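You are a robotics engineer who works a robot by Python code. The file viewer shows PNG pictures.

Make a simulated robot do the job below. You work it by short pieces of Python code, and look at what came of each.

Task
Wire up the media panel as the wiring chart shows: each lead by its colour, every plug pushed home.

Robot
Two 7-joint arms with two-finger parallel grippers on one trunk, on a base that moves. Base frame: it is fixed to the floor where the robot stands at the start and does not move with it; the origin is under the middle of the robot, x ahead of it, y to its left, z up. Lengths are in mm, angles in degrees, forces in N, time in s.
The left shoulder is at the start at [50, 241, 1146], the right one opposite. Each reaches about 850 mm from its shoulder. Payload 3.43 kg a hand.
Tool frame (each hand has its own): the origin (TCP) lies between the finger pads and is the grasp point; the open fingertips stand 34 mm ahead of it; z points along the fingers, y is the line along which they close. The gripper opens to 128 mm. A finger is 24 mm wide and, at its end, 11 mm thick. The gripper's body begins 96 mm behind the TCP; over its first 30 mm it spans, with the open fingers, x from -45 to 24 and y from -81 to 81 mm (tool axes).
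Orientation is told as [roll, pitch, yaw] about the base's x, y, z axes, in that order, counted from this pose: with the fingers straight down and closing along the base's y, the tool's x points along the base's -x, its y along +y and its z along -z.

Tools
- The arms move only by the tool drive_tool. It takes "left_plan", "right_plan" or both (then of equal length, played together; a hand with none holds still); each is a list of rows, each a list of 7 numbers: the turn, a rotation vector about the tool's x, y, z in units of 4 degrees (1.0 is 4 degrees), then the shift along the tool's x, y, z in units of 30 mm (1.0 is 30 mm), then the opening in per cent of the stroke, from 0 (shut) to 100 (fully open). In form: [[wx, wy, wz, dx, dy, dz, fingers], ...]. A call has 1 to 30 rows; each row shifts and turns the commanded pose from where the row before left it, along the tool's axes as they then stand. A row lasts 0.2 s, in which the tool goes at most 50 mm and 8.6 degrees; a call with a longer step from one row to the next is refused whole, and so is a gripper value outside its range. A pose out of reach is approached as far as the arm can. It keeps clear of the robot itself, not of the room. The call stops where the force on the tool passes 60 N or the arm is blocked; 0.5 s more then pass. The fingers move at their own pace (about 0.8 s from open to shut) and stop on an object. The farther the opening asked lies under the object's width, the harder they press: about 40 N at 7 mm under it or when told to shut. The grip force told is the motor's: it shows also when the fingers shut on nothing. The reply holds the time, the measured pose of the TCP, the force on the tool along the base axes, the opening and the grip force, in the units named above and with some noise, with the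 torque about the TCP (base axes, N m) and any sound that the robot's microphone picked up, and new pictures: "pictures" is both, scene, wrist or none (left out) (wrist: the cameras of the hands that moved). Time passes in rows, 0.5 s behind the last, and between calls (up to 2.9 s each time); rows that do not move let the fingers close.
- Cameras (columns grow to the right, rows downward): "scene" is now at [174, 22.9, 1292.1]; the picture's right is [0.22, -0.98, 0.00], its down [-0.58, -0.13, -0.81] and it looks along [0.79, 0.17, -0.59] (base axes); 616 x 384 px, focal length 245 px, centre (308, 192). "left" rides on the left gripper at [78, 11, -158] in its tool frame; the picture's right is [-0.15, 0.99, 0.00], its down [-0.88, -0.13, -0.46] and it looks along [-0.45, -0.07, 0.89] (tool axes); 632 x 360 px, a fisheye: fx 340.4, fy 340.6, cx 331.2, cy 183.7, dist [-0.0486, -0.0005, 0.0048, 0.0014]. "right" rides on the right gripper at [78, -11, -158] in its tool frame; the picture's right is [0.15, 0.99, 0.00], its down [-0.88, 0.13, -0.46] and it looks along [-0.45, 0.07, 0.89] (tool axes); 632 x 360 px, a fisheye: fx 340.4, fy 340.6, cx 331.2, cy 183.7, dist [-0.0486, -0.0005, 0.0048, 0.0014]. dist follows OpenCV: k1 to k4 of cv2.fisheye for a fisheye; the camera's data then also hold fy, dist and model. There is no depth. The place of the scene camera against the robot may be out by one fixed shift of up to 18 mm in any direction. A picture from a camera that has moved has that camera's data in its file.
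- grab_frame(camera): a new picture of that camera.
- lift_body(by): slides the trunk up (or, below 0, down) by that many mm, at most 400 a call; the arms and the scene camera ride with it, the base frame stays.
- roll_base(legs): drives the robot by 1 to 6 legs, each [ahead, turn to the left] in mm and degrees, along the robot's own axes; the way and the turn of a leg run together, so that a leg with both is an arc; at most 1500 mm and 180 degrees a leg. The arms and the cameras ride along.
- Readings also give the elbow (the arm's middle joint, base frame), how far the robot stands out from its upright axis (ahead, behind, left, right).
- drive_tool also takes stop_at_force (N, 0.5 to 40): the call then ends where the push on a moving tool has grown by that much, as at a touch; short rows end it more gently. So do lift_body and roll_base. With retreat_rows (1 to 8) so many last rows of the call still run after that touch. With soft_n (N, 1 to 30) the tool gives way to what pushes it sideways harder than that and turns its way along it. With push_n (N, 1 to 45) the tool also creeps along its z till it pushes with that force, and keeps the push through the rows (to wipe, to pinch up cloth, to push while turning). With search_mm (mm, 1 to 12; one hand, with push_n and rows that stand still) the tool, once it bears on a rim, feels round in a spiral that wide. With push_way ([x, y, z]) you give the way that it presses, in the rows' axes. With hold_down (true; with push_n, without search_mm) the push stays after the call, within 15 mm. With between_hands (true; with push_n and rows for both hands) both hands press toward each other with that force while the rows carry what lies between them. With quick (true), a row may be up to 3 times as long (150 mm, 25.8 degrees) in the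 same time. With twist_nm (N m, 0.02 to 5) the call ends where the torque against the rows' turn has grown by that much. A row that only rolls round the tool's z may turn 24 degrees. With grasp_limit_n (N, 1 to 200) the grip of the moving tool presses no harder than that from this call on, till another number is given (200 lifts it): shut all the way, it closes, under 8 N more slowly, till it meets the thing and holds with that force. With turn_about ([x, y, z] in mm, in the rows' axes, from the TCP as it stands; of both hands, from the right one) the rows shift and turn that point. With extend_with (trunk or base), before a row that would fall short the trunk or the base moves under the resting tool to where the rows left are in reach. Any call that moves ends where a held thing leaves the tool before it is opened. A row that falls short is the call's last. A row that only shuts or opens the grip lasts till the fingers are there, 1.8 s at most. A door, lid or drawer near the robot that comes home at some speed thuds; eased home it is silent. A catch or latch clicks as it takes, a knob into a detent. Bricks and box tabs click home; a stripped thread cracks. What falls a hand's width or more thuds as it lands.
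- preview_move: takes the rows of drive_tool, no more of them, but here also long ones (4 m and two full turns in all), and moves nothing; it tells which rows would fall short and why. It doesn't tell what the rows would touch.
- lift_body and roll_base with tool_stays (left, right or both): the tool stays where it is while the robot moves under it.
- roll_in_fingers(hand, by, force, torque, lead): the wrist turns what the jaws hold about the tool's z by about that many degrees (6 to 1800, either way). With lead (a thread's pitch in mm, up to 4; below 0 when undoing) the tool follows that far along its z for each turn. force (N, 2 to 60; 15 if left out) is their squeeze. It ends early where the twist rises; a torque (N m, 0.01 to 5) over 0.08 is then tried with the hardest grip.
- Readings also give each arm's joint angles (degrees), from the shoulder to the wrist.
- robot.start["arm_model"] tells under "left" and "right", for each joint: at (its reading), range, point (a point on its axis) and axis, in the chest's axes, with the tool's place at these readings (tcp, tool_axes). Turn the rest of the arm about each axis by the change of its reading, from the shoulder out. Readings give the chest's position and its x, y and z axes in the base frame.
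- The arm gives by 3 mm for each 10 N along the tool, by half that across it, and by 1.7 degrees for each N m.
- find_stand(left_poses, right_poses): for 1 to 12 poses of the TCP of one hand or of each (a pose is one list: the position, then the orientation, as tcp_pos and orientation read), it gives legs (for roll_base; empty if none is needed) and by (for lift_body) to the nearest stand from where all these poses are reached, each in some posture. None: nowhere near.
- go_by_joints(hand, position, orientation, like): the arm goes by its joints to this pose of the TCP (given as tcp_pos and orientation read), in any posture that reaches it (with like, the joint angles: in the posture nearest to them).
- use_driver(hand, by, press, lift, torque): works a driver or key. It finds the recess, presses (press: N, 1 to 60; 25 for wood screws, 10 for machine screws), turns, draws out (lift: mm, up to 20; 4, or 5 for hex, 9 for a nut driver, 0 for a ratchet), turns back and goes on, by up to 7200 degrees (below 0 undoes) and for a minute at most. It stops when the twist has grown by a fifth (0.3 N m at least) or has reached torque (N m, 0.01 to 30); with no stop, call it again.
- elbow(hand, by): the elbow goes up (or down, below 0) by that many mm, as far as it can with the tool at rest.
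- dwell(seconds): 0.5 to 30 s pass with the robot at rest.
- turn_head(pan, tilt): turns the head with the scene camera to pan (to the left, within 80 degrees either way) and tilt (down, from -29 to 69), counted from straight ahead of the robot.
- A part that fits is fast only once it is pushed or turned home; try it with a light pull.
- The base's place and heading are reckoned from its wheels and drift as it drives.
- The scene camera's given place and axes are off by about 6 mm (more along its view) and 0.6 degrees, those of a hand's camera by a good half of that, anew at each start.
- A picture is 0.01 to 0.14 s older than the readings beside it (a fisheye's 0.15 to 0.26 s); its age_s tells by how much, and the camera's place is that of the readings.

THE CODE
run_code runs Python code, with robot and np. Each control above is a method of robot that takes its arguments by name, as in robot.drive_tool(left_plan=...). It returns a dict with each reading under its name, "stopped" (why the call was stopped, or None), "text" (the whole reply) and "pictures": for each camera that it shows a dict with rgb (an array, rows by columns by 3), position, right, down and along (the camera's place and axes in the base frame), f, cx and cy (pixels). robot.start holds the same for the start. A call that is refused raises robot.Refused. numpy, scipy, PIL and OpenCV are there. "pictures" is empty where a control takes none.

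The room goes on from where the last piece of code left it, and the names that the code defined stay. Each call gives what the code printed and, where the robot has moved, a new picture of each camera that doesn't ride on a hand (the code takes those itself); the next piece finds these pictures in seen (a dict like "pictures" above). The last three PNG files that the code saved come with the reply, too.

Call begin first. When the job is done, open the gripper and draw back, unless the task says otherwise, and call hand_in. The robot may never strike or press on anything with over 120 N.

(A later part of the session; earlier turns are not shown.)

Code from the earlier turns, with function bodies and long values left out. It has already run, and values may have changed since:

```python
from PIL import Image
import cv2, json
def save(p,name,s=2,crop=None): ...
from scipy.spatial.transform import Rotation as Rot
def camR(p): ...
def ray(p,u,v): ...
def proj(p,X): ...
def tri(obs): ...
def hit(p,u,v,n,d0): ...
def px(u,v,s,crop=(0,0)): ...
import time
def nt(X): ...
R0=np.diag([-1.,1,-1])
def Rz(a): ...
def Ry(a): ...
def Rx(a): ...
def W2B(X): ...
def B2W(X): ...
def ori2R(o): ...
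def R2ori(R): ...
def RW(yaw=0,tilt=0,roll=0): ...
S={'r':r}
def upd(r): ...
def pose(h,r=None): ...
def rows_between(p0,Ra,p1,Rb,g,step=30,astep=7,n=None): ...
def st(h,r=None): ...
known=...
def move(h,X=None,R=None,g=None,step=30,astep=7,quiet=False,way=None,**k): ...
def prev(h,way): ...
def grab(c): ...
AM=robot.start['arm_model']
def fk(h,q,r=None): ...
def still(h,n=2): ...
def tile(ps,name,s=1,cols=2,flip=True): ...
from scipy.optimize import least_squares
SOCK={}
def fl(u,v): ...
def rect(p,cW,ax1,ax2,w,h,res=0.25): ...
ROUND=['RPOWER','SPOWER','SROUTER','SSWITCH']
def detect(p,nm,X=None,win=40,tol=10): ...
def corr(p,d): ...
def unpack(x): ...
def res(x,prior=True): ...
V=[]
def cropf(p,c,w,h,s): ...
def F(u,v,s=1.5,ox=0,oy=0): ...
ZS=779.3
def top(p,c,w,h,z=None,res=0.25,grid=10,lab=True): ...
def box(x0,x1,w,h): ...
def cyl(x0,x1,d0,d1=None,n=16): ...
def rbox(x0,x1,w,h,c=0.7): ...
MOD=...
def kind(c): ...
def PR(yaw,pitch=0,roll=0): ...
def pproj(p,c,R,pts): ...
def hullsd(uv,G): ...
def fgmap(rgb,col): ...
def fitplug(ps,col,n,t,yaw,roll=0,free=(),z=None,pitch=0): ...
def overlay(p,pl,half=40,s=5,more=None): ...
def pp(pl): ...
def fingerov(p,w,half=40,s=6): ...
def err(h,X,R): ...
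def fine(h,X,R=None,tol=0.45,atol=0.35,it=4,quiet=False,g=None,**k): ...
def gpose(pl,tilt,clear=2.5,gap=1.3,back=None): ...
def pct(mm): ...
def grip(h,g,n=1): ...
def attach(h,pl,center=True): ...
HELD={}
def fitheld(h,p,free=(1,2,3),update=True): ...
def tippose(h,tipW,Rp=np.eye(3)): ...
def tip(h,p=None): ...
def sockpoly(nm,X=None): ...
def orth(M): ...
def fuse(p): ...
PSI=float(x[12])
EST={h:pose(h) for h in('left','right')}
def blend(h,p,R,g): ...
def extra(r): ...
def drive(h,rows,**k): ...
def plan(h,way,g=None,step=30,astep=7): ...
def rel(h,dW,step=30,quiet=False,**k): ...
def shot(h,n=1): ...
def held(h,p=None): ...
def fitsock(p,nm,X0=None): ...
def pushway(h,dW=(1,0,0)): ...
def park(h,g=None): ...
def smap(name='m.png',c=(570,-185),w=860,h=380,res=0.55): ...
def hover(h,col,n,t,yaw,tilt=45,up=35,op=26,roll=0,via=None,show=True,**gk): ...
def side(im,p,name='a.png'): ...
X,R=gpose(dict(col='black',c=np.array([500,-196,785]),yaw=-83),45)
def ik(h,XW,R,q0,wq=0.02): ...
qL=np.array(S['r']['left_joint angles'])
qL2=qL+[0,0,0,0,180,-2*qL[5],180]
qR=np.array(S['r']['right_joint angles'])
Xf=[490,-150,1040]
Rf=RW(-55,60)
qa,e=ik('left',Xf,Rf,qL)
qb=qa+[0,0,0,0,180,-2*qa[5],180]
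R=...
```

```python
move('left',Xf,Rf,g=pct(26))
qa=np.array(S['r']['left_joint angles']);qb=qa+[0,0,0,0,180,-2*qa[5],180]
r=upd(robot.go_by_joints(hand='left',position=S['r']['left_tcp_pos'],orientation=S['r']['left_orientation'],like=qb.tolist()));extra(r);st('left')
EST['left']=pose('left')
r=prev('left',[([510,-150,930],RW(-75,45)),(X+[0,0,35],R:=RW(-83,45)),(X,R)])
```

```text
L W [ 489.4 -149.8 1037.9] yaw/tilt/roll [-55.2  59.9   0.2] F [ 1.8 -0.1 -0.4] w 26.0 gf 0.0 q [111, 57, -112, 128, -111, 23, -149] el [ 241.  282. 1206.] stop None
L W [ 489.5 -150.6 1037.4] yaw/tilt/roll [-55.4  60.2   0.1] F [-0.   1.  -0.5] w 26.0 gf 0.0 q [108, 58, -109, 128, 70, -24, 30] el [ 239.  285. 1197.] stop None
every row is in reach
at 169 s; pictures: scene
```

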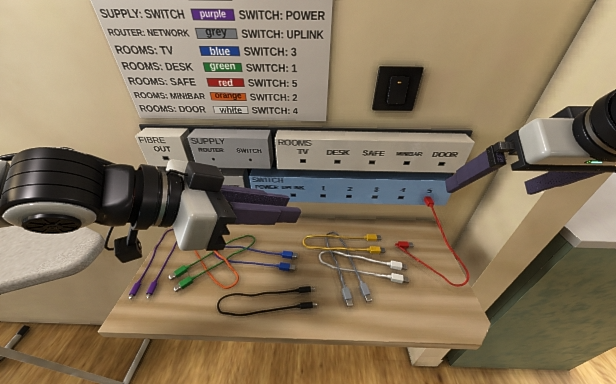

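```python
sc=grab('scene');pc=grab('left');print(proj(sc,pc['position']),proj(sc,pose('left')[0]))
pl,p=hover('left','black',500,-196,-83,via=[([510,-150,930],RW(-75,45))],op=24)
```

```text
[142.92 245.67] [275.   206.67]
L W [ 496.7 -176.   850.7] yaw/tilt/roll [-82.7  44.8  -0.3] F [-0.4  0.1 -0.5] w 24.1 gf 0.1 q [84, 40, -107, 99, 115, -33, -46] el [ 310.  224. 1119.] stop None
black [ 500.33 -186.21  785.3 ] yaw -84.2 pitch 0.0 roll 0.0 cost 70.8
at 171 s; pictures: scene, a.png
```

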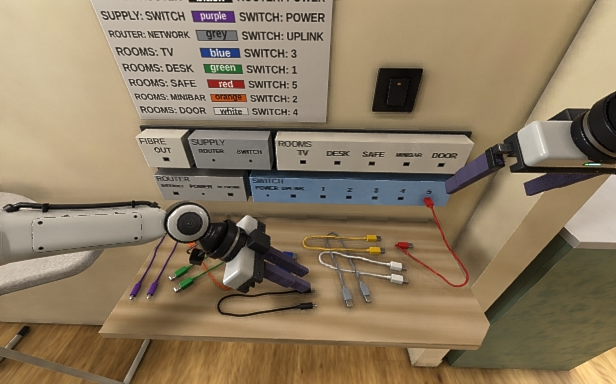

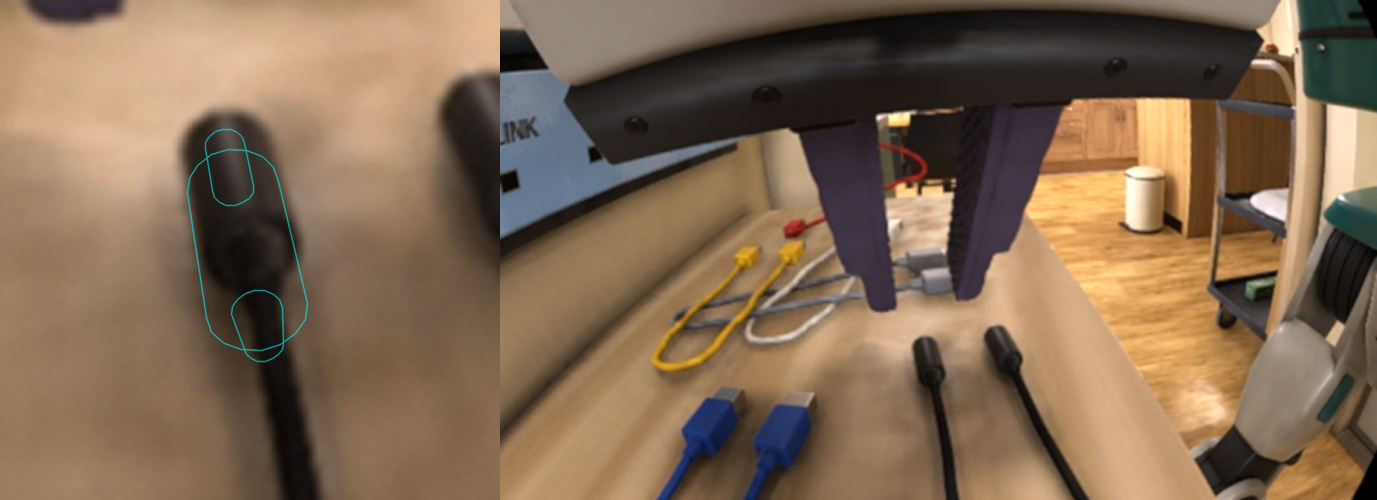

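```python
_fg0=fgmap
def fgmap(rgb,col):
    if col=='black':
        s=rgb.astype(float).sum(2)+12; return np.clip((0.50-s/np.percentile(s,75))/0.17,0,1)
    return _fg0(rgb,col)
def sig(x): return 1/(1+np.exp(np.clip(x,-30,30)))
def fitplug(ps,col,n,t,yaw,roll=0,free=(),z=None,pitch=0,rng=10,yr=(0,)):
    m=MOD[kind(col)]; ps=ps if isinstance(ps,list) else [ps]
    z0=z if z is not None else ZS+(m['w'] if abs(abs(roll)-90)<20 else m['h'])/2
    D=[]
    for p in ps:
        uv=pproj(p,np.array([n,t,z0]),PR(yaw,pitch,roll),box(-m['hl']-8-rng,m['hl']+rng,m['w']+2*rng,m['h']))
        a=np.maximum(uv.min(0)-4,0).astype(int);b=np.minimum(uv.max(0)+4,[631,359]).astype(int)
        G=np.stack(np.meshgrid(np.arange(a[0],b[0]),np.arange(a[1],b[1])),-1).astype(float)
        D.append((p,G,fgmap(p['rgb'][a[1]:b[1],a[0]:b[0]],col)))
    def par(x):
        d=dict(z=z0,pitch=pitch,roll=roll)
        for k,v in zip(free,x[3:]): d[k]=v
        return np.array([x[0],x[1],d['z']]),PR(x[2],d['pitch'],d['roll']),d
    cab=cyl(-m['hl']-30,-m['hl']-7,8,5,8)
    def rs(x,sg):
        c,R,_=par(x);o=[]
        for p,G,f in D:
            s=sig(np.minimum(hullsd(pproj(p,c,R,m['body']),G),hullsd(pproj(p,c,R,m['boot']),G))/sg)
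            dc=sig(hullsd(pproj(p,c,R,cab),G)/sg)*0.6
            if col in('white','grey'): dc=np.maximum(dc,sig(hullsd(pproj(p,c,R,m['nose']),G)/sg))
            o.append((np.maximum(s,np.minimum(dc,f))-f).ravel())
        return np.concatenate(o)
    ex=[dict(z=z0,pitch=pitch,roll=roll)[k] for k in free]
    g=np.arange(-rng,rng+.1,rng/2.5) if rng else [0]
    x=min((np.array([n+a,t+b,yaw+y]+ex,float) for a in g for b in g for y in yr),key=lambda x:(rs(x,1.5)**2).sum())
    for sg in (1.2,0.55):
        x0=x.copy(); s=least_squares(lambda d:rs(x0+d-1,sg),np.ones(len(x)),diff_step=0.02,max_nfev=30); x=x0+s.x-1
    c,R,d=par(x)
    return dict(col=col,c=c,R=R,yaw=x[2],pitch=d['pitch'],roll=d['roll'],cost=s.cost)
t_=time.time();pl=fitplug(p,'black',500,-196,-83);pp(pl);print(time.time()-t_)
pl2=fitplug(V[2],'black',500,-196,-83);pp(pl2)
tile([overlay(p,pl,40,6),overlay(V[2],pl2,40,6)],'a.png',1,2,flip=False)
```

```text
black [ 501.01 -192.86  785.3 ] yaw -84.5 pitch 0.0 roll 0.0 cost 61.9
0.6218197345733643
black [ 501.16 -194.83  785.3 ] yaw -82.4 pitch 0.0 roll 0.0 cost 70.3
at 171 s; pictures: a.png
```

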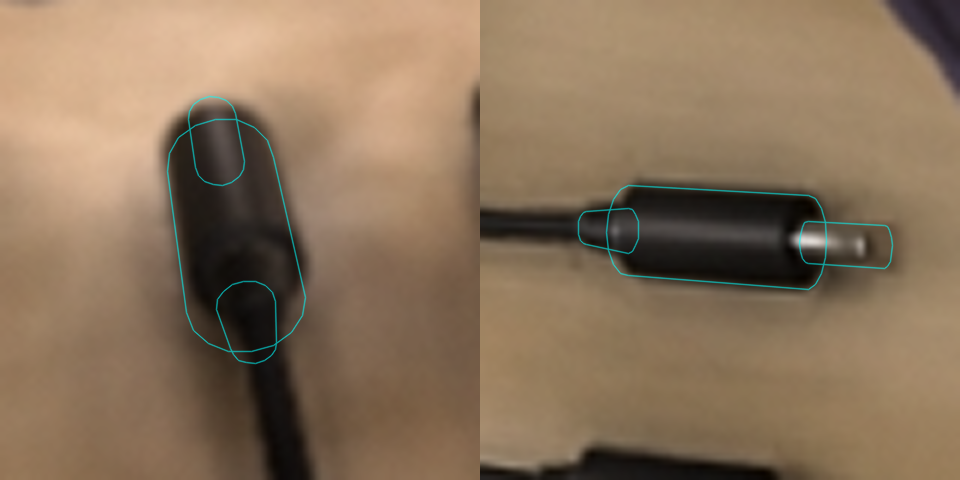

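```python
MOD['pow'].update(body=cyl(-13,13,11.8),boot=cyl(-20,-13,4.5,6),nose=cyl(13,22.5,5.5),hl=13,tip=22.5,w=11.8,h=11.8)
def fgmap(rgb,col):
    if col=='black':
        f=cv2.GaussianBlur(rgb.astype(np.float32),(0,0),0.6); s=f.sum(2)+12; d=f[...,0]-f[...,2]; s0=np.percentile(s,75); d0=max(np.percentile(d,75),1)
        return np.clip((0.62-s/s0)/0.15,0,1)*(np.clip((0.45-d/d0)/0.22,0,1) if d0>25 else np.clip((0.5-s/s0)/0.15,0,1))
    return _fg0(rgb,col)
pl=fitplug(p,'black',500,-196,-83);pp(pl)
pl2=fitplug(V[2],'black',500,-196,-83);pp(pl2)
tile([overlay(p,pl,40,6),overlay(V[2],pl2,40,6)],'a.png',1,2,flip=False)
```

```text
black [ 500.99 -194.27  785.2 ] yaw -83.2 pitch 0.0 roll 0.0 cost 23.9
black [ 501.18 -194.8   785.2 ] yaw -82.5 pitch 0.0 roll 0.0 cost 26.2
at 171 s; pictures: a.png
```

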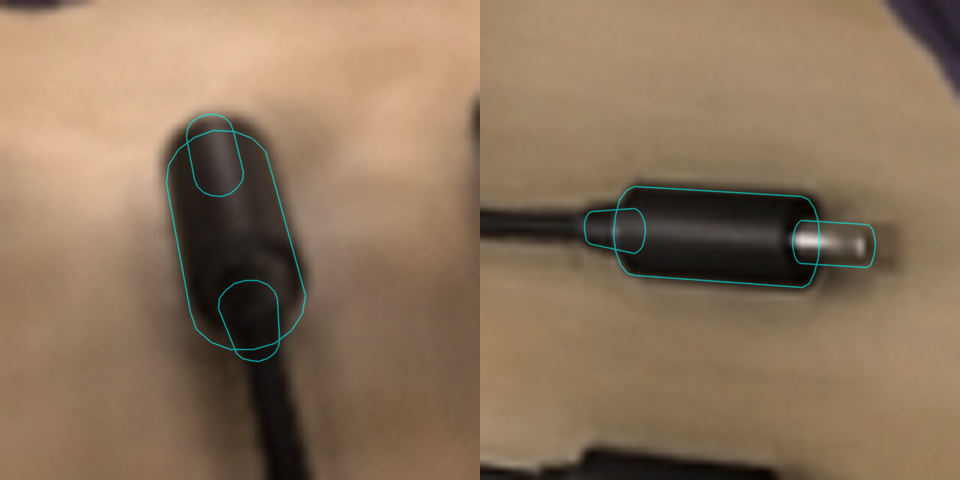

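```python
def attach(h,pl):
    p,R=EST[h]; cB=W2B(pl['c']); RB=Rz(PSI)@pl['R']
    ct=R.T@(cB-p); Rt=R.T@RB
    ct[1]=0; ax=Rt[:,0].copy(); ax[1]=0; ax/=np.linalg.norm(ax); y=np.array([0,np.sign(Rt[1,1]) or 1,0]); Rt=np.array([ax,y,np.cross(ax,y)]).T
    HELD[h]=dict(col=pl['col'],ct=ct,Rt=Rt)
def pick(h,pl,tilt=45,lift=30,show=True,XR=None,**gk):
    X,R=XR or gpose(pl,tilt,**gk)
    z=B2W(EST[h][0])[2]
    move(h,[X[0],X[1],min(z,X[2]+20)],R,step=10,quiet=True)
    r=move(h,X,R,step=4,stop_at_force=5,quiet=True)
    p0=shot(h); print('at',B2W(p0['tcp'])-X)
    if B2W(p0['tcp'])[2]-X[2]>3: print('!! blocked above the shelf'); side(overlay(p0,pl,50,5),p0); return None
    grip(h,0,2); attach(h,pl); st(h)
    rel(h,[0,0,lift],step=10,quiet=True)
    p1=shot(h); print('width',S['r'][h+'_gripper_width'],'ct',HELD[h]['ct'])
    if show: tile([overlay(p0,pl,40,6),overlay(p1,held(h,p1),40,6)],'a.png',1,2,flip=False)
    return p1
pl['c'][1]=-196;pl['yaw']=-82.8;pl['R']=PR(-82.8)
p1=pick('left',pl,gap=1.0)
```

```text
at [-0.69  0.38 -0.55]
L W [ 498.8 -172.9  812.5] yaw/tilt/roll [-83.   44.7   0.1] F [ 1.  -0.5  1. ] w 11.1 gf 40.0 q [79, 39, -107, 95, 115, -31, -51] el [ 311.  214. 1101.] stop None
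width 11.1 ct [ 3.7   0.   35.62]
at 176 s; pictures: scene, a.png
```

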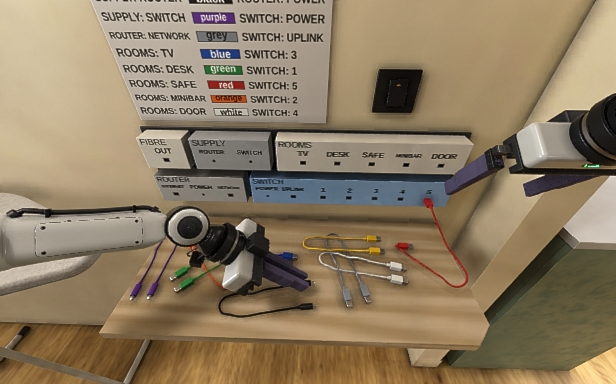

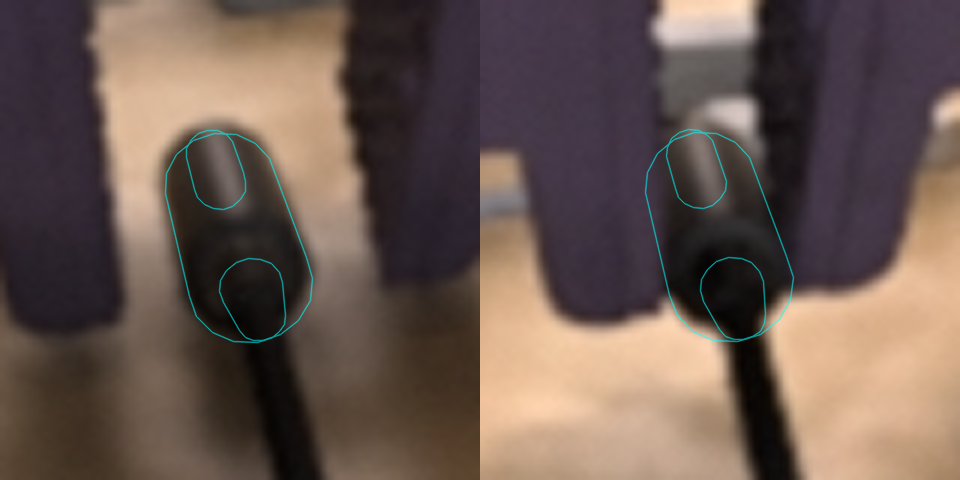

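```python
def nudge(h,dy=0,dz=0,dx=0):
    H=HELD[h]; H['ct']=H['ct']+H['Rt']@np.array([dx,dy,dz])
def aim(h,nm,via=None,fit=False,Rp=np.eye(3),step=20):
    off=(-3.5 if h=='right' else 3.5)*(0.8 if nm in ROUND else 1)
    X,R=tippose(h,SOCK[nm]+[-48,off,0],Rp)
    r=move(h,way=(via or [])+[(X,R)],step=step,astep=5,quiet=True,stop_at_force=None) if False else move(h,way=(via or [])+[(X,R)],step=step,astep=5,quiet=True)
    if r['stopped']: st(h); return None,None
    X,R=tippose(h,SOCK[nm]+[-30,off,0],Rp);move(h,X,R,step=8)
    p=shot(h,2)
    if fit: fitheld(h,p,free=(1,2))
    Xs,q=fitsock(p,nm);print('socket off',Xs-SOCK[nm],'q %.0f'%q)
    side(overlay(p,held(h,p),40,6,[sockpoly(nm,Xs)]),p)
    return Xs,p
nudge('left',0,1.0)
Xs,p3=aim('left','RPOWER',via=[([520,-100,890],RW(-60,45)),([560,20,920],RW(-20,45))])
```

```text
L W [613.1  74.  929.7] yaw/tilt/roll [ 0.4 45.  -0.3] F [ 0.2  0.5 -0.6] w 11.1 gf 39.5 q [98, 58, -111, 111, 46, -52, 71] el [ 247.  285. 1169.] stop None
socket off [0.   0.99 0.41] q 34
at 182 s; pictures: scene, a.png
```

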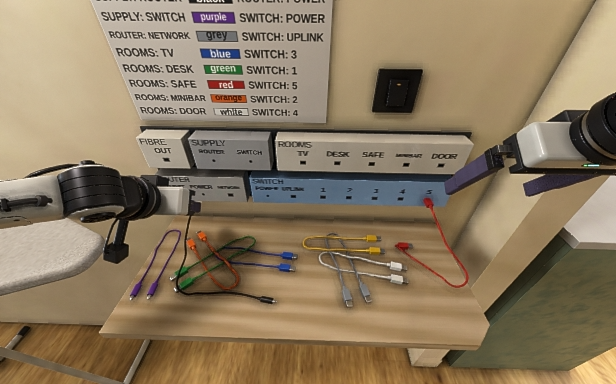

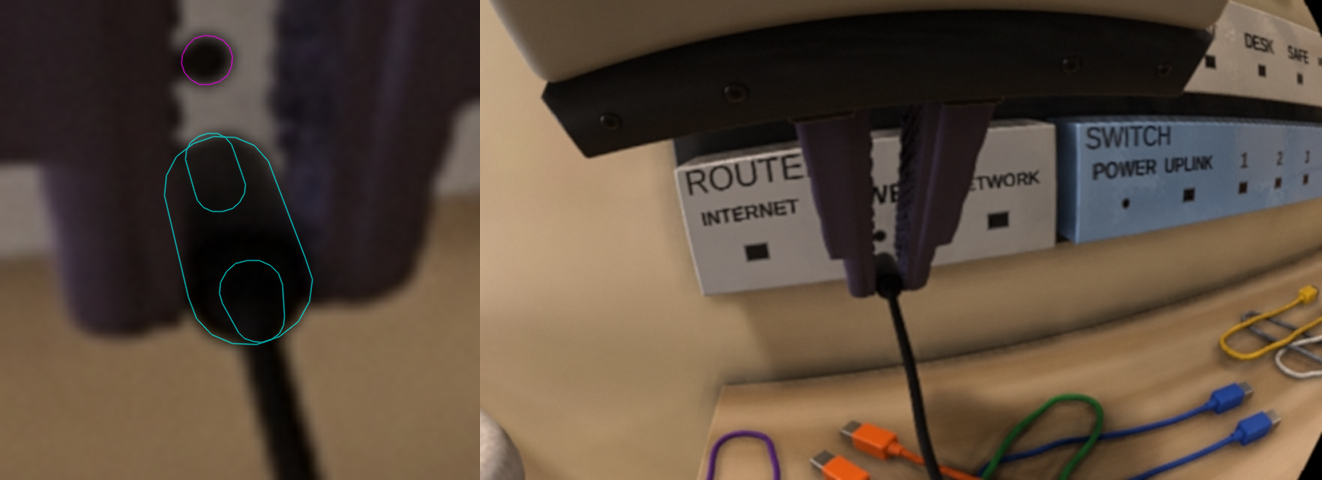

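```python
def ease(h,Xs,Rp=np.eye(3),f=6):
    X,R=tippose(h,Xs+[-4,0,0],Rp);r=move(h,X,R,step=6,stop_at_force=5,quiet=True)
    p=shot(h); e=tip(h)-Xs; print('before',e)
    r=rel(h,[MOD[kind(HELD[h]['col'])]['tip']-MOD[kind(HELD[h]['col'])]['hl']+2.5-e[0],0,0],step=1,stop_at_force=f,quiet=True)
    p=shot(h); st(h); print('depth',tip(h)-Xs); return p
def extra(r):
    for l in r['text'].split('\n'):
        if l.split(':')[0] not in known and 'joints allow' not in l and 'mean force' not in l: print('  >>',l[:70] if l.startswith('stopped in row') and 'as was asked' in l else l[:300])
def st(h,r=None):
    r=r or S['r']; p,R=pose(h,r); M=Rz(-PSI)@R@R0; e=Rot.from_matrix(M).as_euler('yxz',degrees=True)
    print(h[0].upper(),B2W(p).round(1),'y/t/r',np.array([e[2],-e[0],e[1]]).round(1),'F',B2W(r[h+'_contact_force']).round(1),'w',r[h+'_gripper_width'],'q',np.round(r[h+'_joint angles']).astype(int).tolist(),'el',B2W(r[h+'_elbow']).round(0))
p=ease('left',Xs)
Image.fromarray(overlay(p,held('left',p),40,6,[sockpoly('RPOWER',Xs)])).save('a.png')
```

```text
before [-4.85  0.35 -0.19]
  >> stopped in row 12 (left hand): the force on the tool changed by as muc
L [644.7  70.9 932.7] y/t/r [-0.  44.7  0.1] F [ 0.4  0.2 -1.5] w 11.1 q [98, 53, -109, 103, 50, -50, 67] el [ 268.  271. 1172.]
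depth [2.37 0.26 1.12]
at 187 s; pictures: scene, a.png
```

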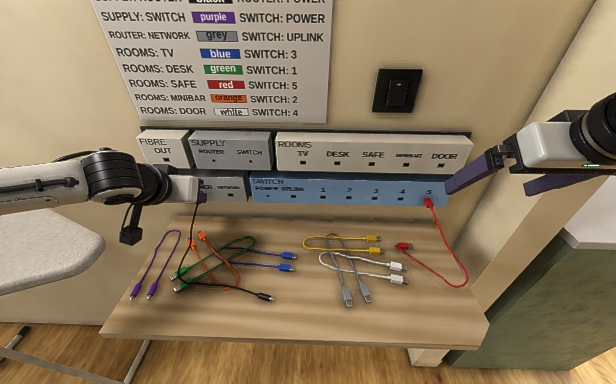

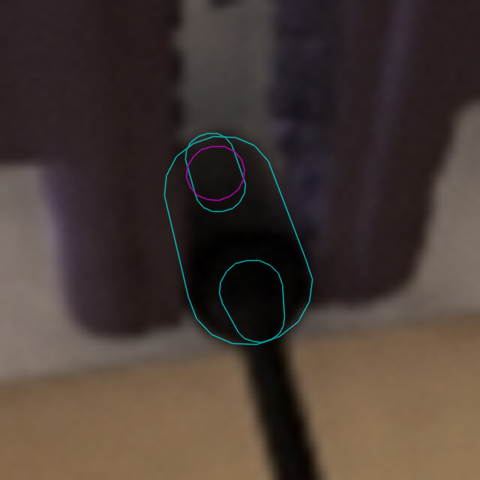

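```python
def push(h,Xs,f=14,n=4,**k):
    r=drive(h,[[0,0,0,0,0,0,0]]*n,push_n=f,push_way=pushway(h),**k)
    print('push',f,'depth',tip(h)-Xs,'F',B2W(r[h+'_contact_force']),'w',r[h+'_gripper_width']); return r
r=push('left',Xs,10)
p=shot('left')
Image.fromarray(overlay(p,held('left',p),40,6,[sockpoly('RPOWER',Xs)])).save('a.png')
```

```text
push 10 depth [ 3.99 -0.31 -1.64] F [-8.77  0.6   1.7 ] w 11.2
at 188 s; pictures: scene, a.png
```

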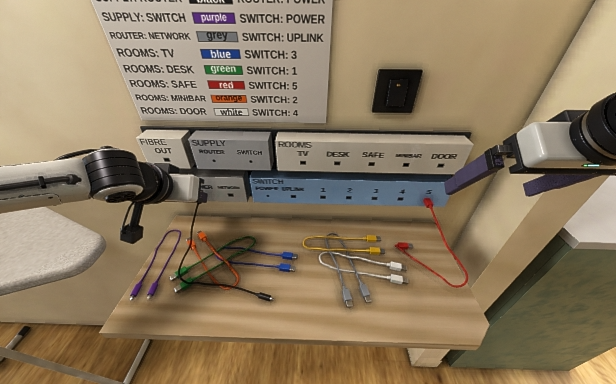

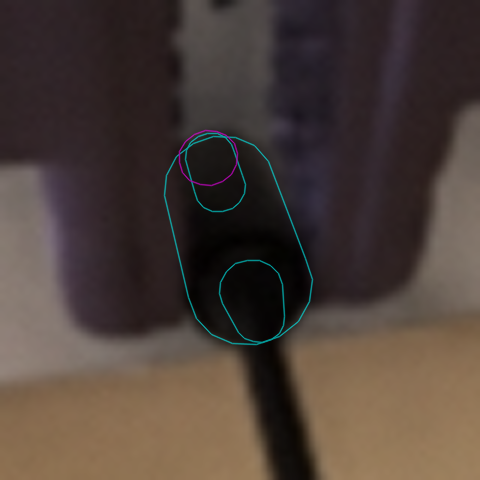

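```python
r=push('left',Xs,16)
p=shot('left')
Image.fromarray(overlay(p,held('left',p),40,6,[sockpoly('RPOWER',Xs)])).save('a.png')
```

```text
>> heard: snap
push 16 depth [ 7.91 -0.42 -0.24] F [-11.     0.38   2.2 ] w 11.2
at 190 s; pictures: scene, a.png
```

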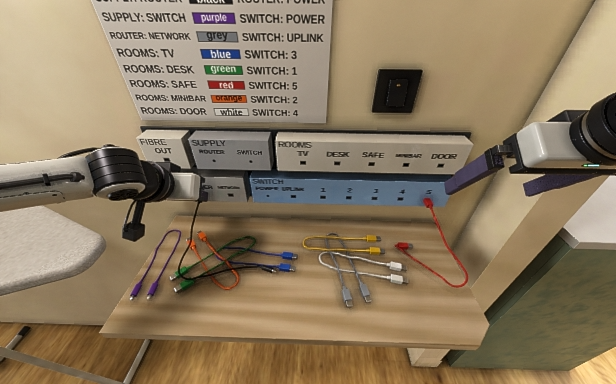

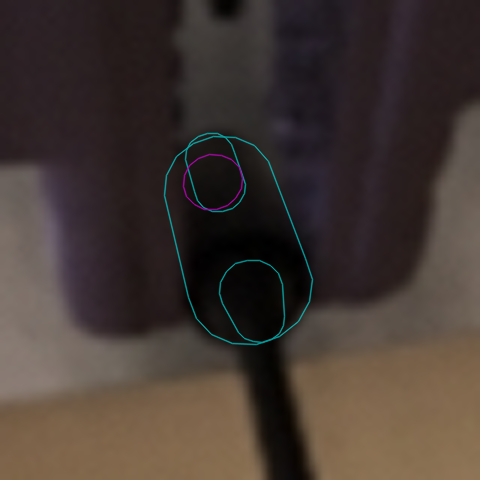

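```python
def release(h,op=26):
    rel(h,[-1.5,0,0],quiet=True); grip(h,pct(op)); HELD.pop(h,None)
    return rel(h,[-40,0,40],step=10,quiet=True,stop_at_force=8)
r=push('left',Xs,16,3)
release('left')
move('left',[610,10,950],RW(35,45),g=60)
q=shot('left')
plr=dict(col='black',c=SOCK['RPOWER']+[-13,0,0],R=np.eye(3))
side(overlay(q,plr,40,6),q)
park('left');smap()
```

```text
push 16 depth [ 7.95 -0.42 -0.28] F [-14.04   1.13   3.4 ] w 11.2
L [611.5   8.1 948.3] y/t/r [35.1 45.3 -0.1] F [-0.8 -0.7 -0.4] w 77.3 q [97, 31, -105, 101, 50, -90, 108] el [ 342.  173. 1175.]
at 200 s; pictures: scene, a.png, m.png
```

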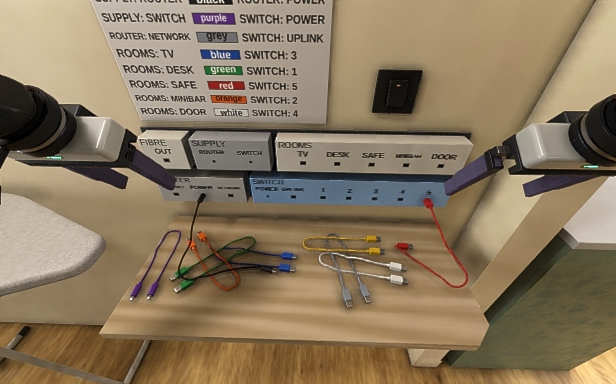

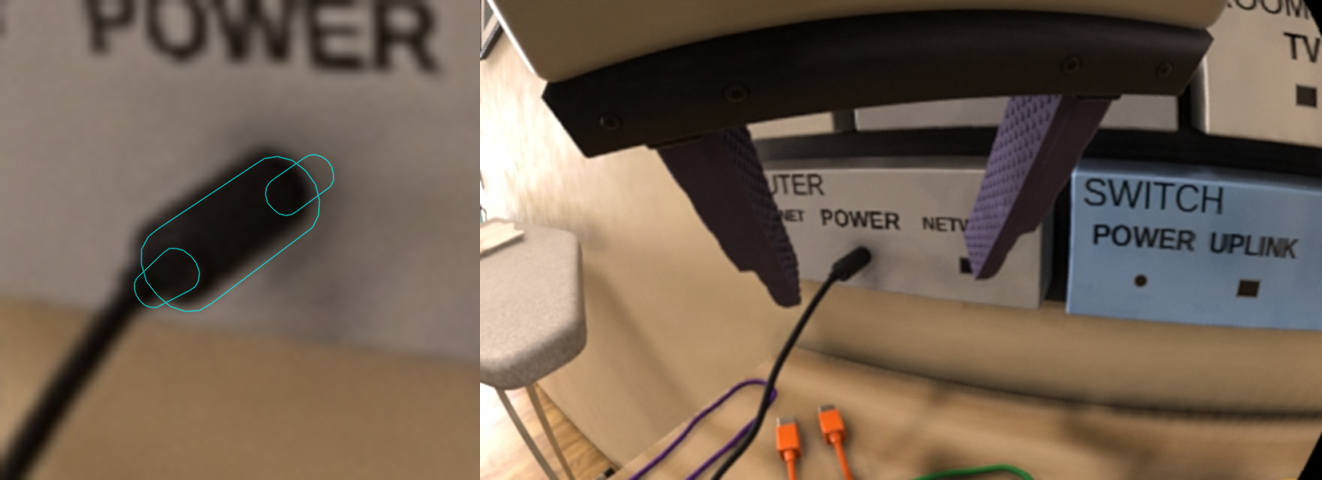

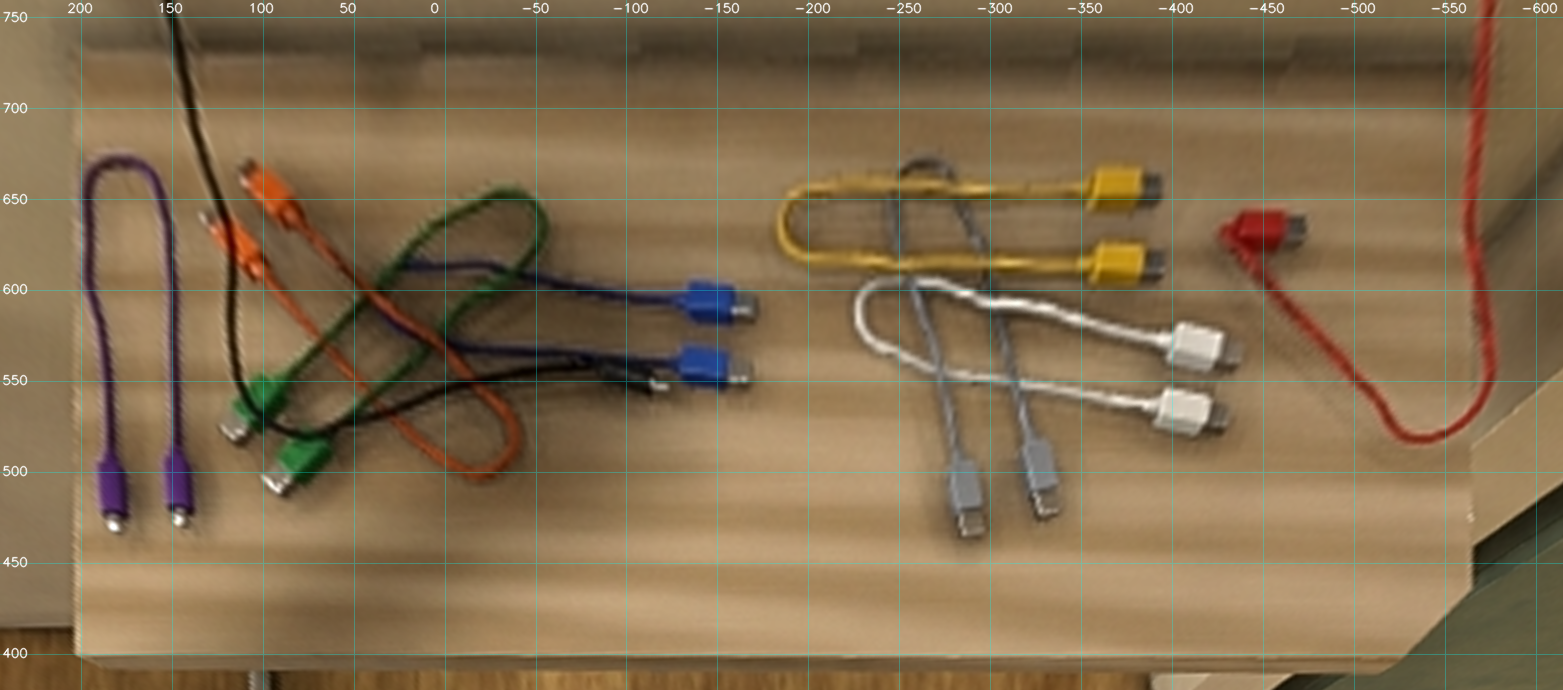

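```python
def topshot(h,n,t,z=880,yaw=0,tilt=0,g=100,via=None):
    X=np.array([n,t,z])+Rz(yaw)@[10-np.sin(np.radians(tilt))*0,0,0]
    move(h,way=(via or [])+[(X,RW(yaw,tilt))],g=g); return shot(h,2)
q=topshot('left',560,-80,860)
side(top(q,(560,-100),130,90,z=ZS+5,res=.18),q)
```

```text
L [571.6 -80.9 861.1] y/t/r [-0.1 -0.2  0.1] F [ 0.6 -0.3 -0.2] w 128.2 q [89, 22, -98, 73, 92, -82, 49] el [ 363.  131. 1141.]
at 204 s; pictures: scene, a.png
```

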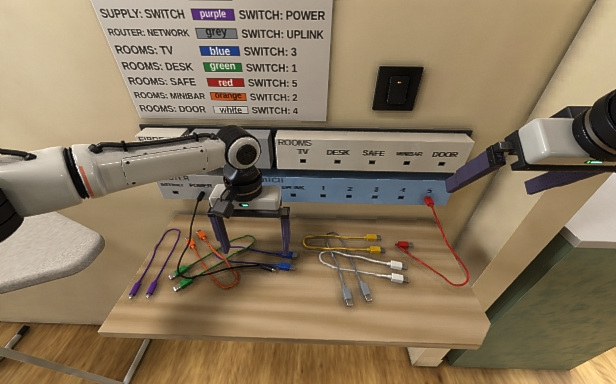

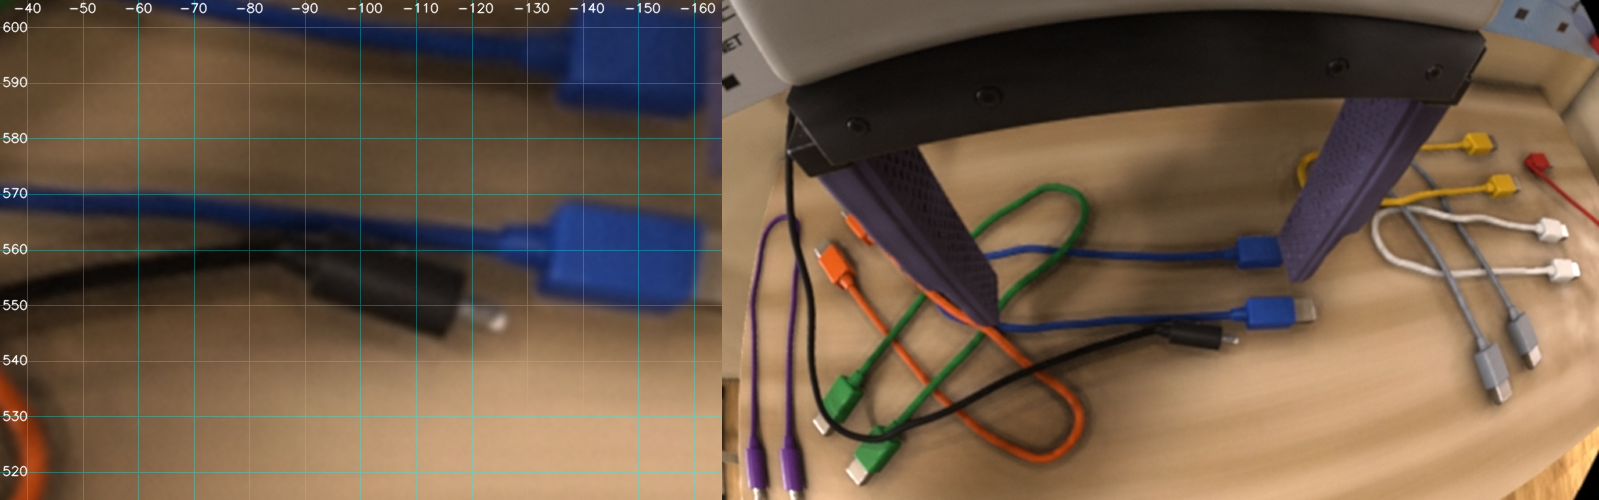

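```python
pl=fitplug(q,'black',553,-104,-104,rng=3);pp(pl)
def vpose(pl,gap=1.3,flip=False,dx=0):
    X=np.array([pl['c'][0],pl['c'][1],ZS+34+gap])+Rz(pl['yaw'])@[dx,0,0]
    return X,RW(pl['yaw']+(180 if flip else 0),0)
X,R=vpose(pl,5.6)
move('left',way=[([550,-95,870],RW(-50,0)),(X+[0,0,25],R)],g=pct(24))
r=move('left',X,R,step=4,stop_at_force=4)
qa=shot('left')
d=Rz(pl['yaw'])@[0,-1,0]
rel('left',d*26,step=2,stop_at_force=5)
rel('left',[0,0,-4.3],step=2,stop_at_force=4)
qb=shot('left',2)
c=pl['c']+d*20
plb=fitplug(qb,'black',c[0],c[1],pl['yaw'],rng=4);pp(plb)
tile([overlay(qa,pl,60,4),overlay(qb,plb,60,4)],'a.png',1,2,flip=False)
```

```text
black [ 555.32 -103.55  785.2 ] yaw -111.1 pitch 0.0 roll 0.0 cost 105.4
L [ 555.3 -102.3  842.7] y/t/r [-111.3   -0.    -0.2] F [0.1 0.2 0.3] w 23.9 q [88, 20, -99, 76, 91, -80, -57] el [ 367.  126. 1130.]
L [ 556.  -103.9  818.8] y/t/r [-111.1   -0.     0. ] F [0.1 0.4 1.6] w 23.9 q [86, 19, -100, 74, 89, -78, -57] el [ 367.  121. 1120.]
L [531.8 -94.  820.6] y/t/r [-111.1   -0.     0. ] F [ 0.1 -0.7  1.7] w 23.9 q [87, 24, -102, 83, 89, -77, -53] el [ 359.  142. 1124.]
  >> stopped in row 3 (left hand): the force on the tool changed by as much
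L [530.8 -94.4 818. ] y/t/r [-111.1   -0.     0. ] F [-0.1  0.   2.3] w 23.9 q [87, 24, -102, 83, 89, -77, -53] el [ 359.  143. 1124.]
black [536.27 -94.5  785.2 ] yaw -112.4 pitch 0.0 roll 0.0 cost 96.3
at 215 s; pictures: scene, a.png
```

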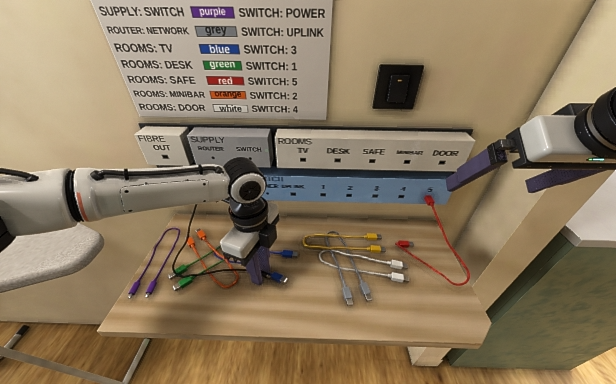

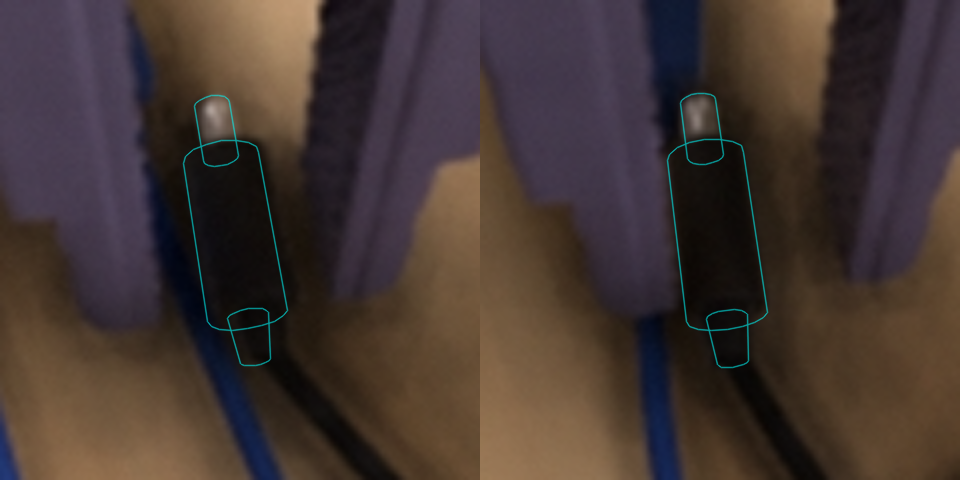

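```python
p,R=EST['left'];rows=[]
for k in range(4):
    rows+=rows_between(p,R,p+W2B(-d*1.4),R,pct(24-3*(k+1)))
drive('left',rows);grip('left',0,2);st('left')
attach('left',plb)
rel('left',[0,0,25],step=5)
q=shot('left')
side(overlay(q,held('left',q),60,4),q)
```

```text
L [535.  -96.9 818.9] y/t/r [-111.1    0.1    0.1] F [-0.2  0.5  3.4] w 11.6 q [87, 23, -101, 81, 89, -77, -54] el [ 362.  135. 1123.]
L [533.6 -95.6 841.6] y/t/r [-111.1    0.1    0. ] F [0.8 0.1 0.7] w 11.6 q [88, 24, -100, 83, 90, -79, -53] el [ 358.  141. 1131.]
at 220 s; pictures: scene, a.png
```

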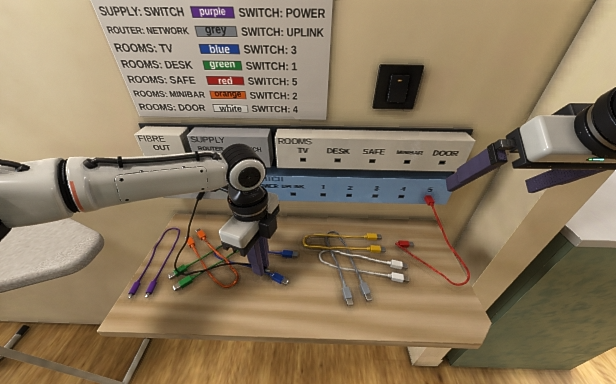

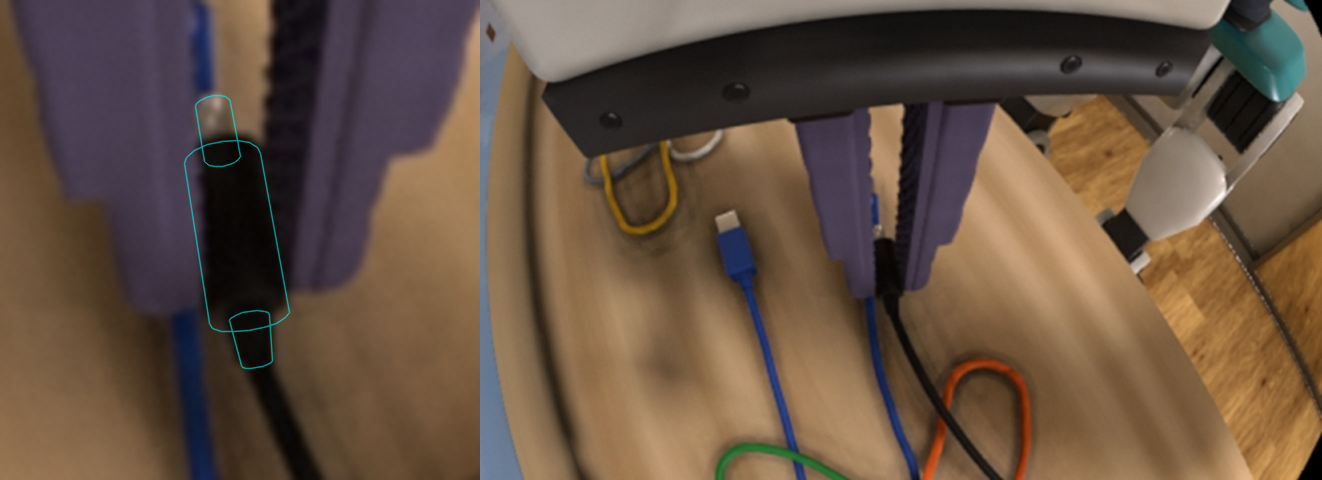

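```python
def putdown(h,n,t,yaw,up=25,via=None,op=None):
    H=HELD[h]; m=MOD[kind(H['col'])]; cur=held(h); Rp=Rz(yaw-cur['yaw'])@cur['R']
    R=Rz(PSI)@Rp@H['Rt'].T; X=B2W(W2B([n,t,ZS+m['h']/2])-R@H['ct'])
    r=move(h,way=(via or [])+[(X+[0,0,up],R)],step=15,astep=6,quiet=True)
    if r['stopped']: st(h); return None
    move(h,X+[0,0,5],R,step=8,quiet=True,stop_at_force=4)
    r=move(h,X+[0,0,-0.6],R,step=1.5,stop_at_force=2.5,quiet=True)
    p=shot(h); pl=held(h,p); print('down at',pl['c'])
    grip(h,pct(op or m['w']+6)); HELD.pop(h); pl['c'][2]=ZS+m['h']/2; pl['R']=PR(pl['yaw']); pl['pitch']=pl['roll']=0
    return pl
def cagetilt(h,pl,tilt=45,gap=1.3,gap0=None):
    X1,R1=gpose(pl,tilt,gap=gap); c=np.array([pl['c'][0],pl['c'][1],0]); ax=Rz(pl['yaw'])[:,0]
    xf=(X1-c)@ax; x0=(B2W(EST[h][0])-c)@ax; way=[]
    for s in np.linspace(0,1,8)[1:]:
        th=np.radians(tilt*s); X=c+ax*(x0+(xf-x0)*s); X[2]=ZS+gap+34*np.cos(th)+(12+1.13)*np.sin(th)+1.2*(s<1)
        way.append((X,RW(pl['yaw'],tilt*s)))
    r=move(h,way=way,stop_at_force=5); return shot(h,1)
nudge('left',0,0,1.0)
pl=putdown('left',485,-80,-45)
p=cagetilt('left',pl,gap=1.0)
pf=fitplug(p,'black',*pl['c'][:2],pl['yaw'],rng=3);pp(pl);pp(pf)
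side(overlay(p,pl,40,6),p)
```

```text
>> stopped in row 4 (left hand): the force on the tool changed by as much
down at [484.48 -80.23 784.17]
L [469.2 -64.1 814.4] y/t/r [-44.9  45.1  -0.4] F [ 0.2 -0.1  0.1] w 17.6 q [68, 63, -98, 123, 41, -31, 34] el [ 210.  299. 1080.]
black [484.48 -80.23 785.2 ] yaw -45.0 pitch 0.0 roll 0.0 cost 0.0
black [482.07 -74.28 785.2 ] yaw -72.8 pitch 0.0 roll 0.0 cost 88.4
at 229 s; pictures: scene, a.png
```

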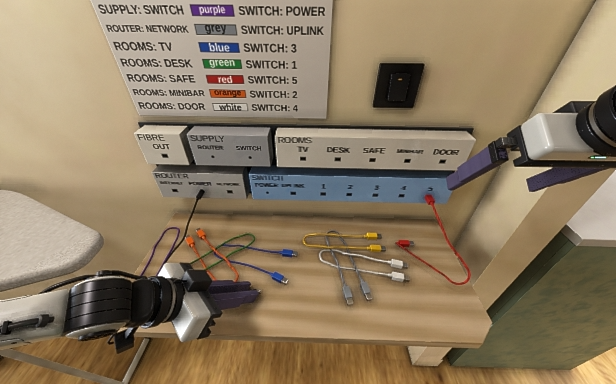

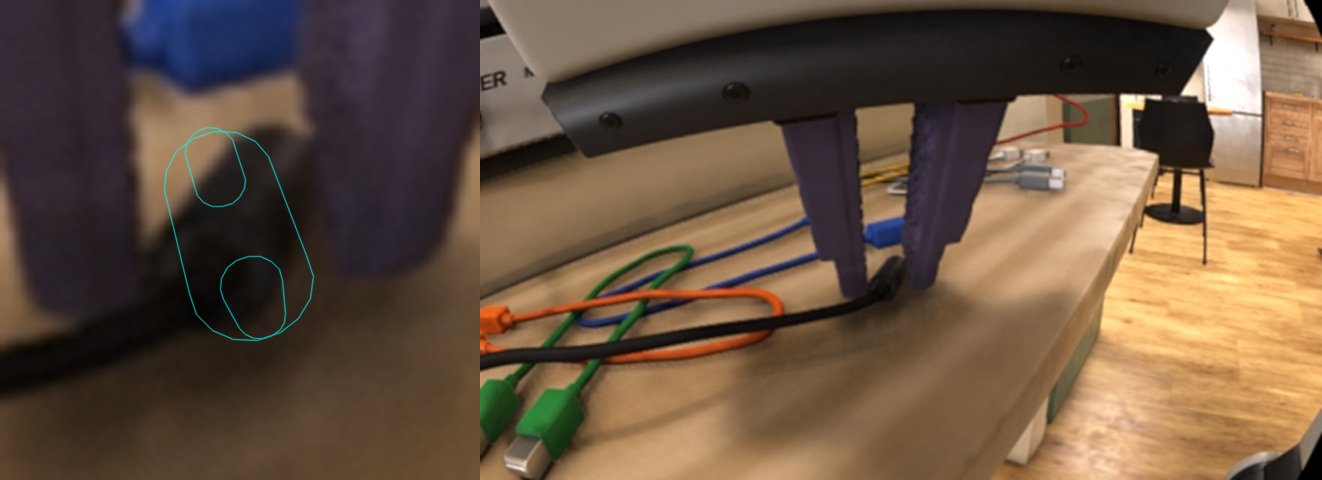

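```python
pl['yaw']=-66;pl['R']=PR(-66);pl['c'][:2]=[484,-78]
X,R=gpose(pl,45,gap=1.3)
move('left',X,R,g=pct(19),step=5,astep=4,stop_at_force=5)
p=shot('left',2)
pf=fitplug(p,'black',*pl['c'][:2],pl['yaw'],rng=3);pp(pf)
sc=grab('scene')
Image.fromarray(np.hstack([overlay(p,pl,40,6),overlay(p,pf,40,6)])).save('a.png')
```

```text
L [474.2 -57.6 812.9] y/t/r [-65.9  45.3   0.2] F [0.4 0.5 0.6] w 19.1 q [84, 61, -114, 112, 102, -22, -34] el [ 229.  294. 1117.]
black [490.34 -63.7  785.2 ] yaw -132.0 pitch 0.0 roll 0.0 cost 84.7
at 232 s; pictures: scene, a.png
```

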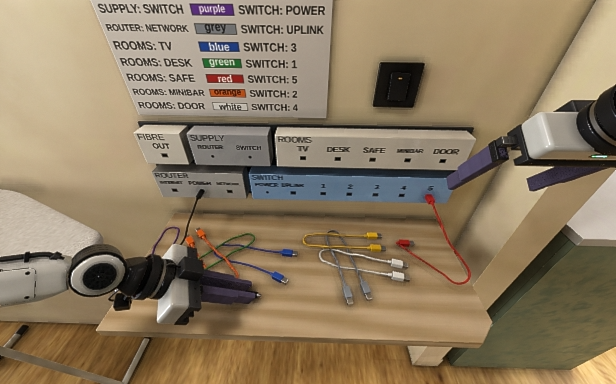

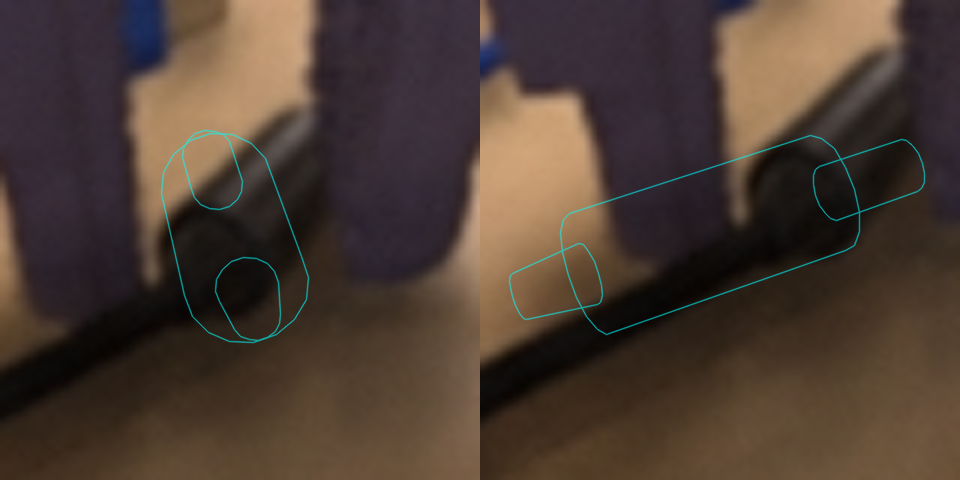

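```python
grip('left',pct(26))
rel('left',[0,0,45],step=6,quiet=True)
robot.dwell(seconds=2)
move('left',[470,-80,865],RW(-85,10),g=pct(50))
q=shot('left',2)
side(top(q,(485,-90),130,90,z=ZS+5,res=.18),q)
```

```text
L [470.8 -79.8 867.4] y/t/r [-85.    9.8   0. ] F [-0.3 -0.7  0.7] w 49.9 q [104, 36, -116, 105, 101, -61, -23] el [ 320.  203. 1196.]
at 239 s; pictures: scene, a.png
```

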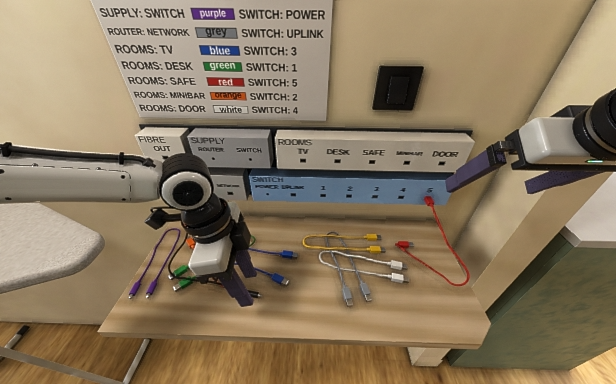

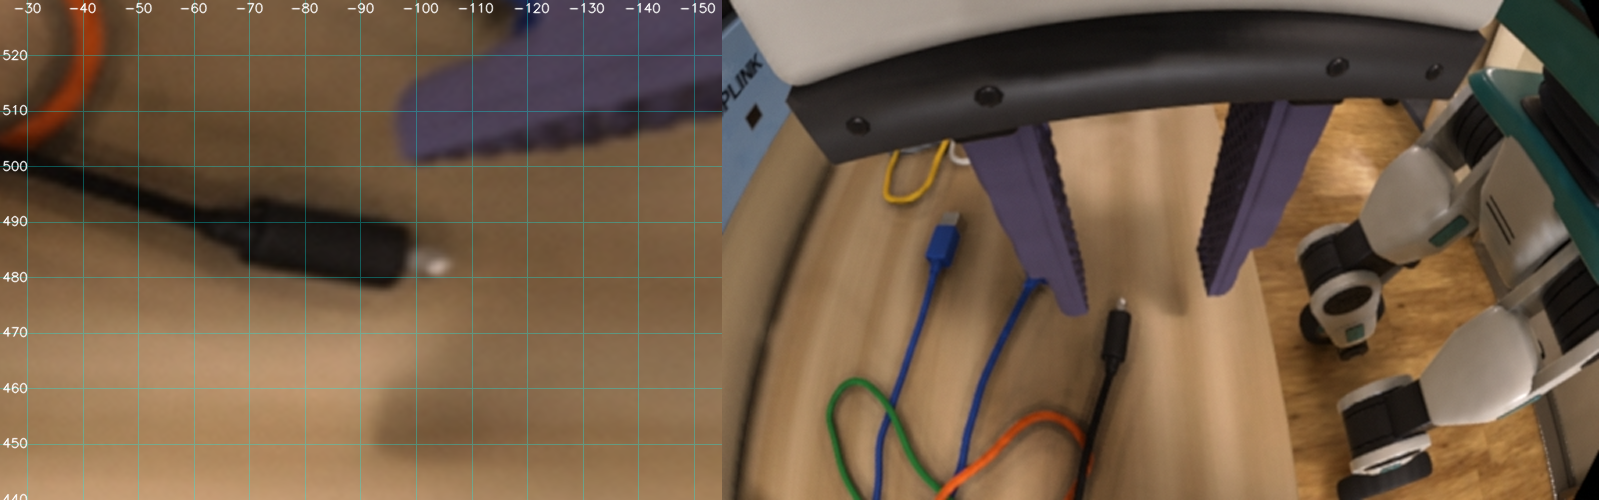

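```python
pl=fitplug(q,'black',486,-84,-101,rng=2);pp(pl);ov0=overlay(q,pl,40,6)
X,R=gpose(pl,45)
move('left',X+[0,0,25],R,g=pct(24))
p=shot('left',2);pf=fitplug(p,'black',*pl['c'][:2],pl['yaw'],rng=2);pp(pf)
tile([ov0,overlay(p,pl,40,6)],'a.png',1,2,flip=False)
```

```text
black [486.48 -81.65 785.2 ] yaw -100.4 pitch 0.0 roll 0.0 cost 11.8
L [491.8 -60.3 841.2] y/t/r [-100.3   45.3    0.1] F [-0.3  0.9 -0.8] w 24.1 q [78, 49, -98, 84, 131, -60, -86] el [ 276.  255. 1101.]
black [487.39 -79.28 785.2 ] yaw -102.0 pitch 0.0 roll 0.0 cost 37.0
at 241 s; pictures: scene, a.png
```

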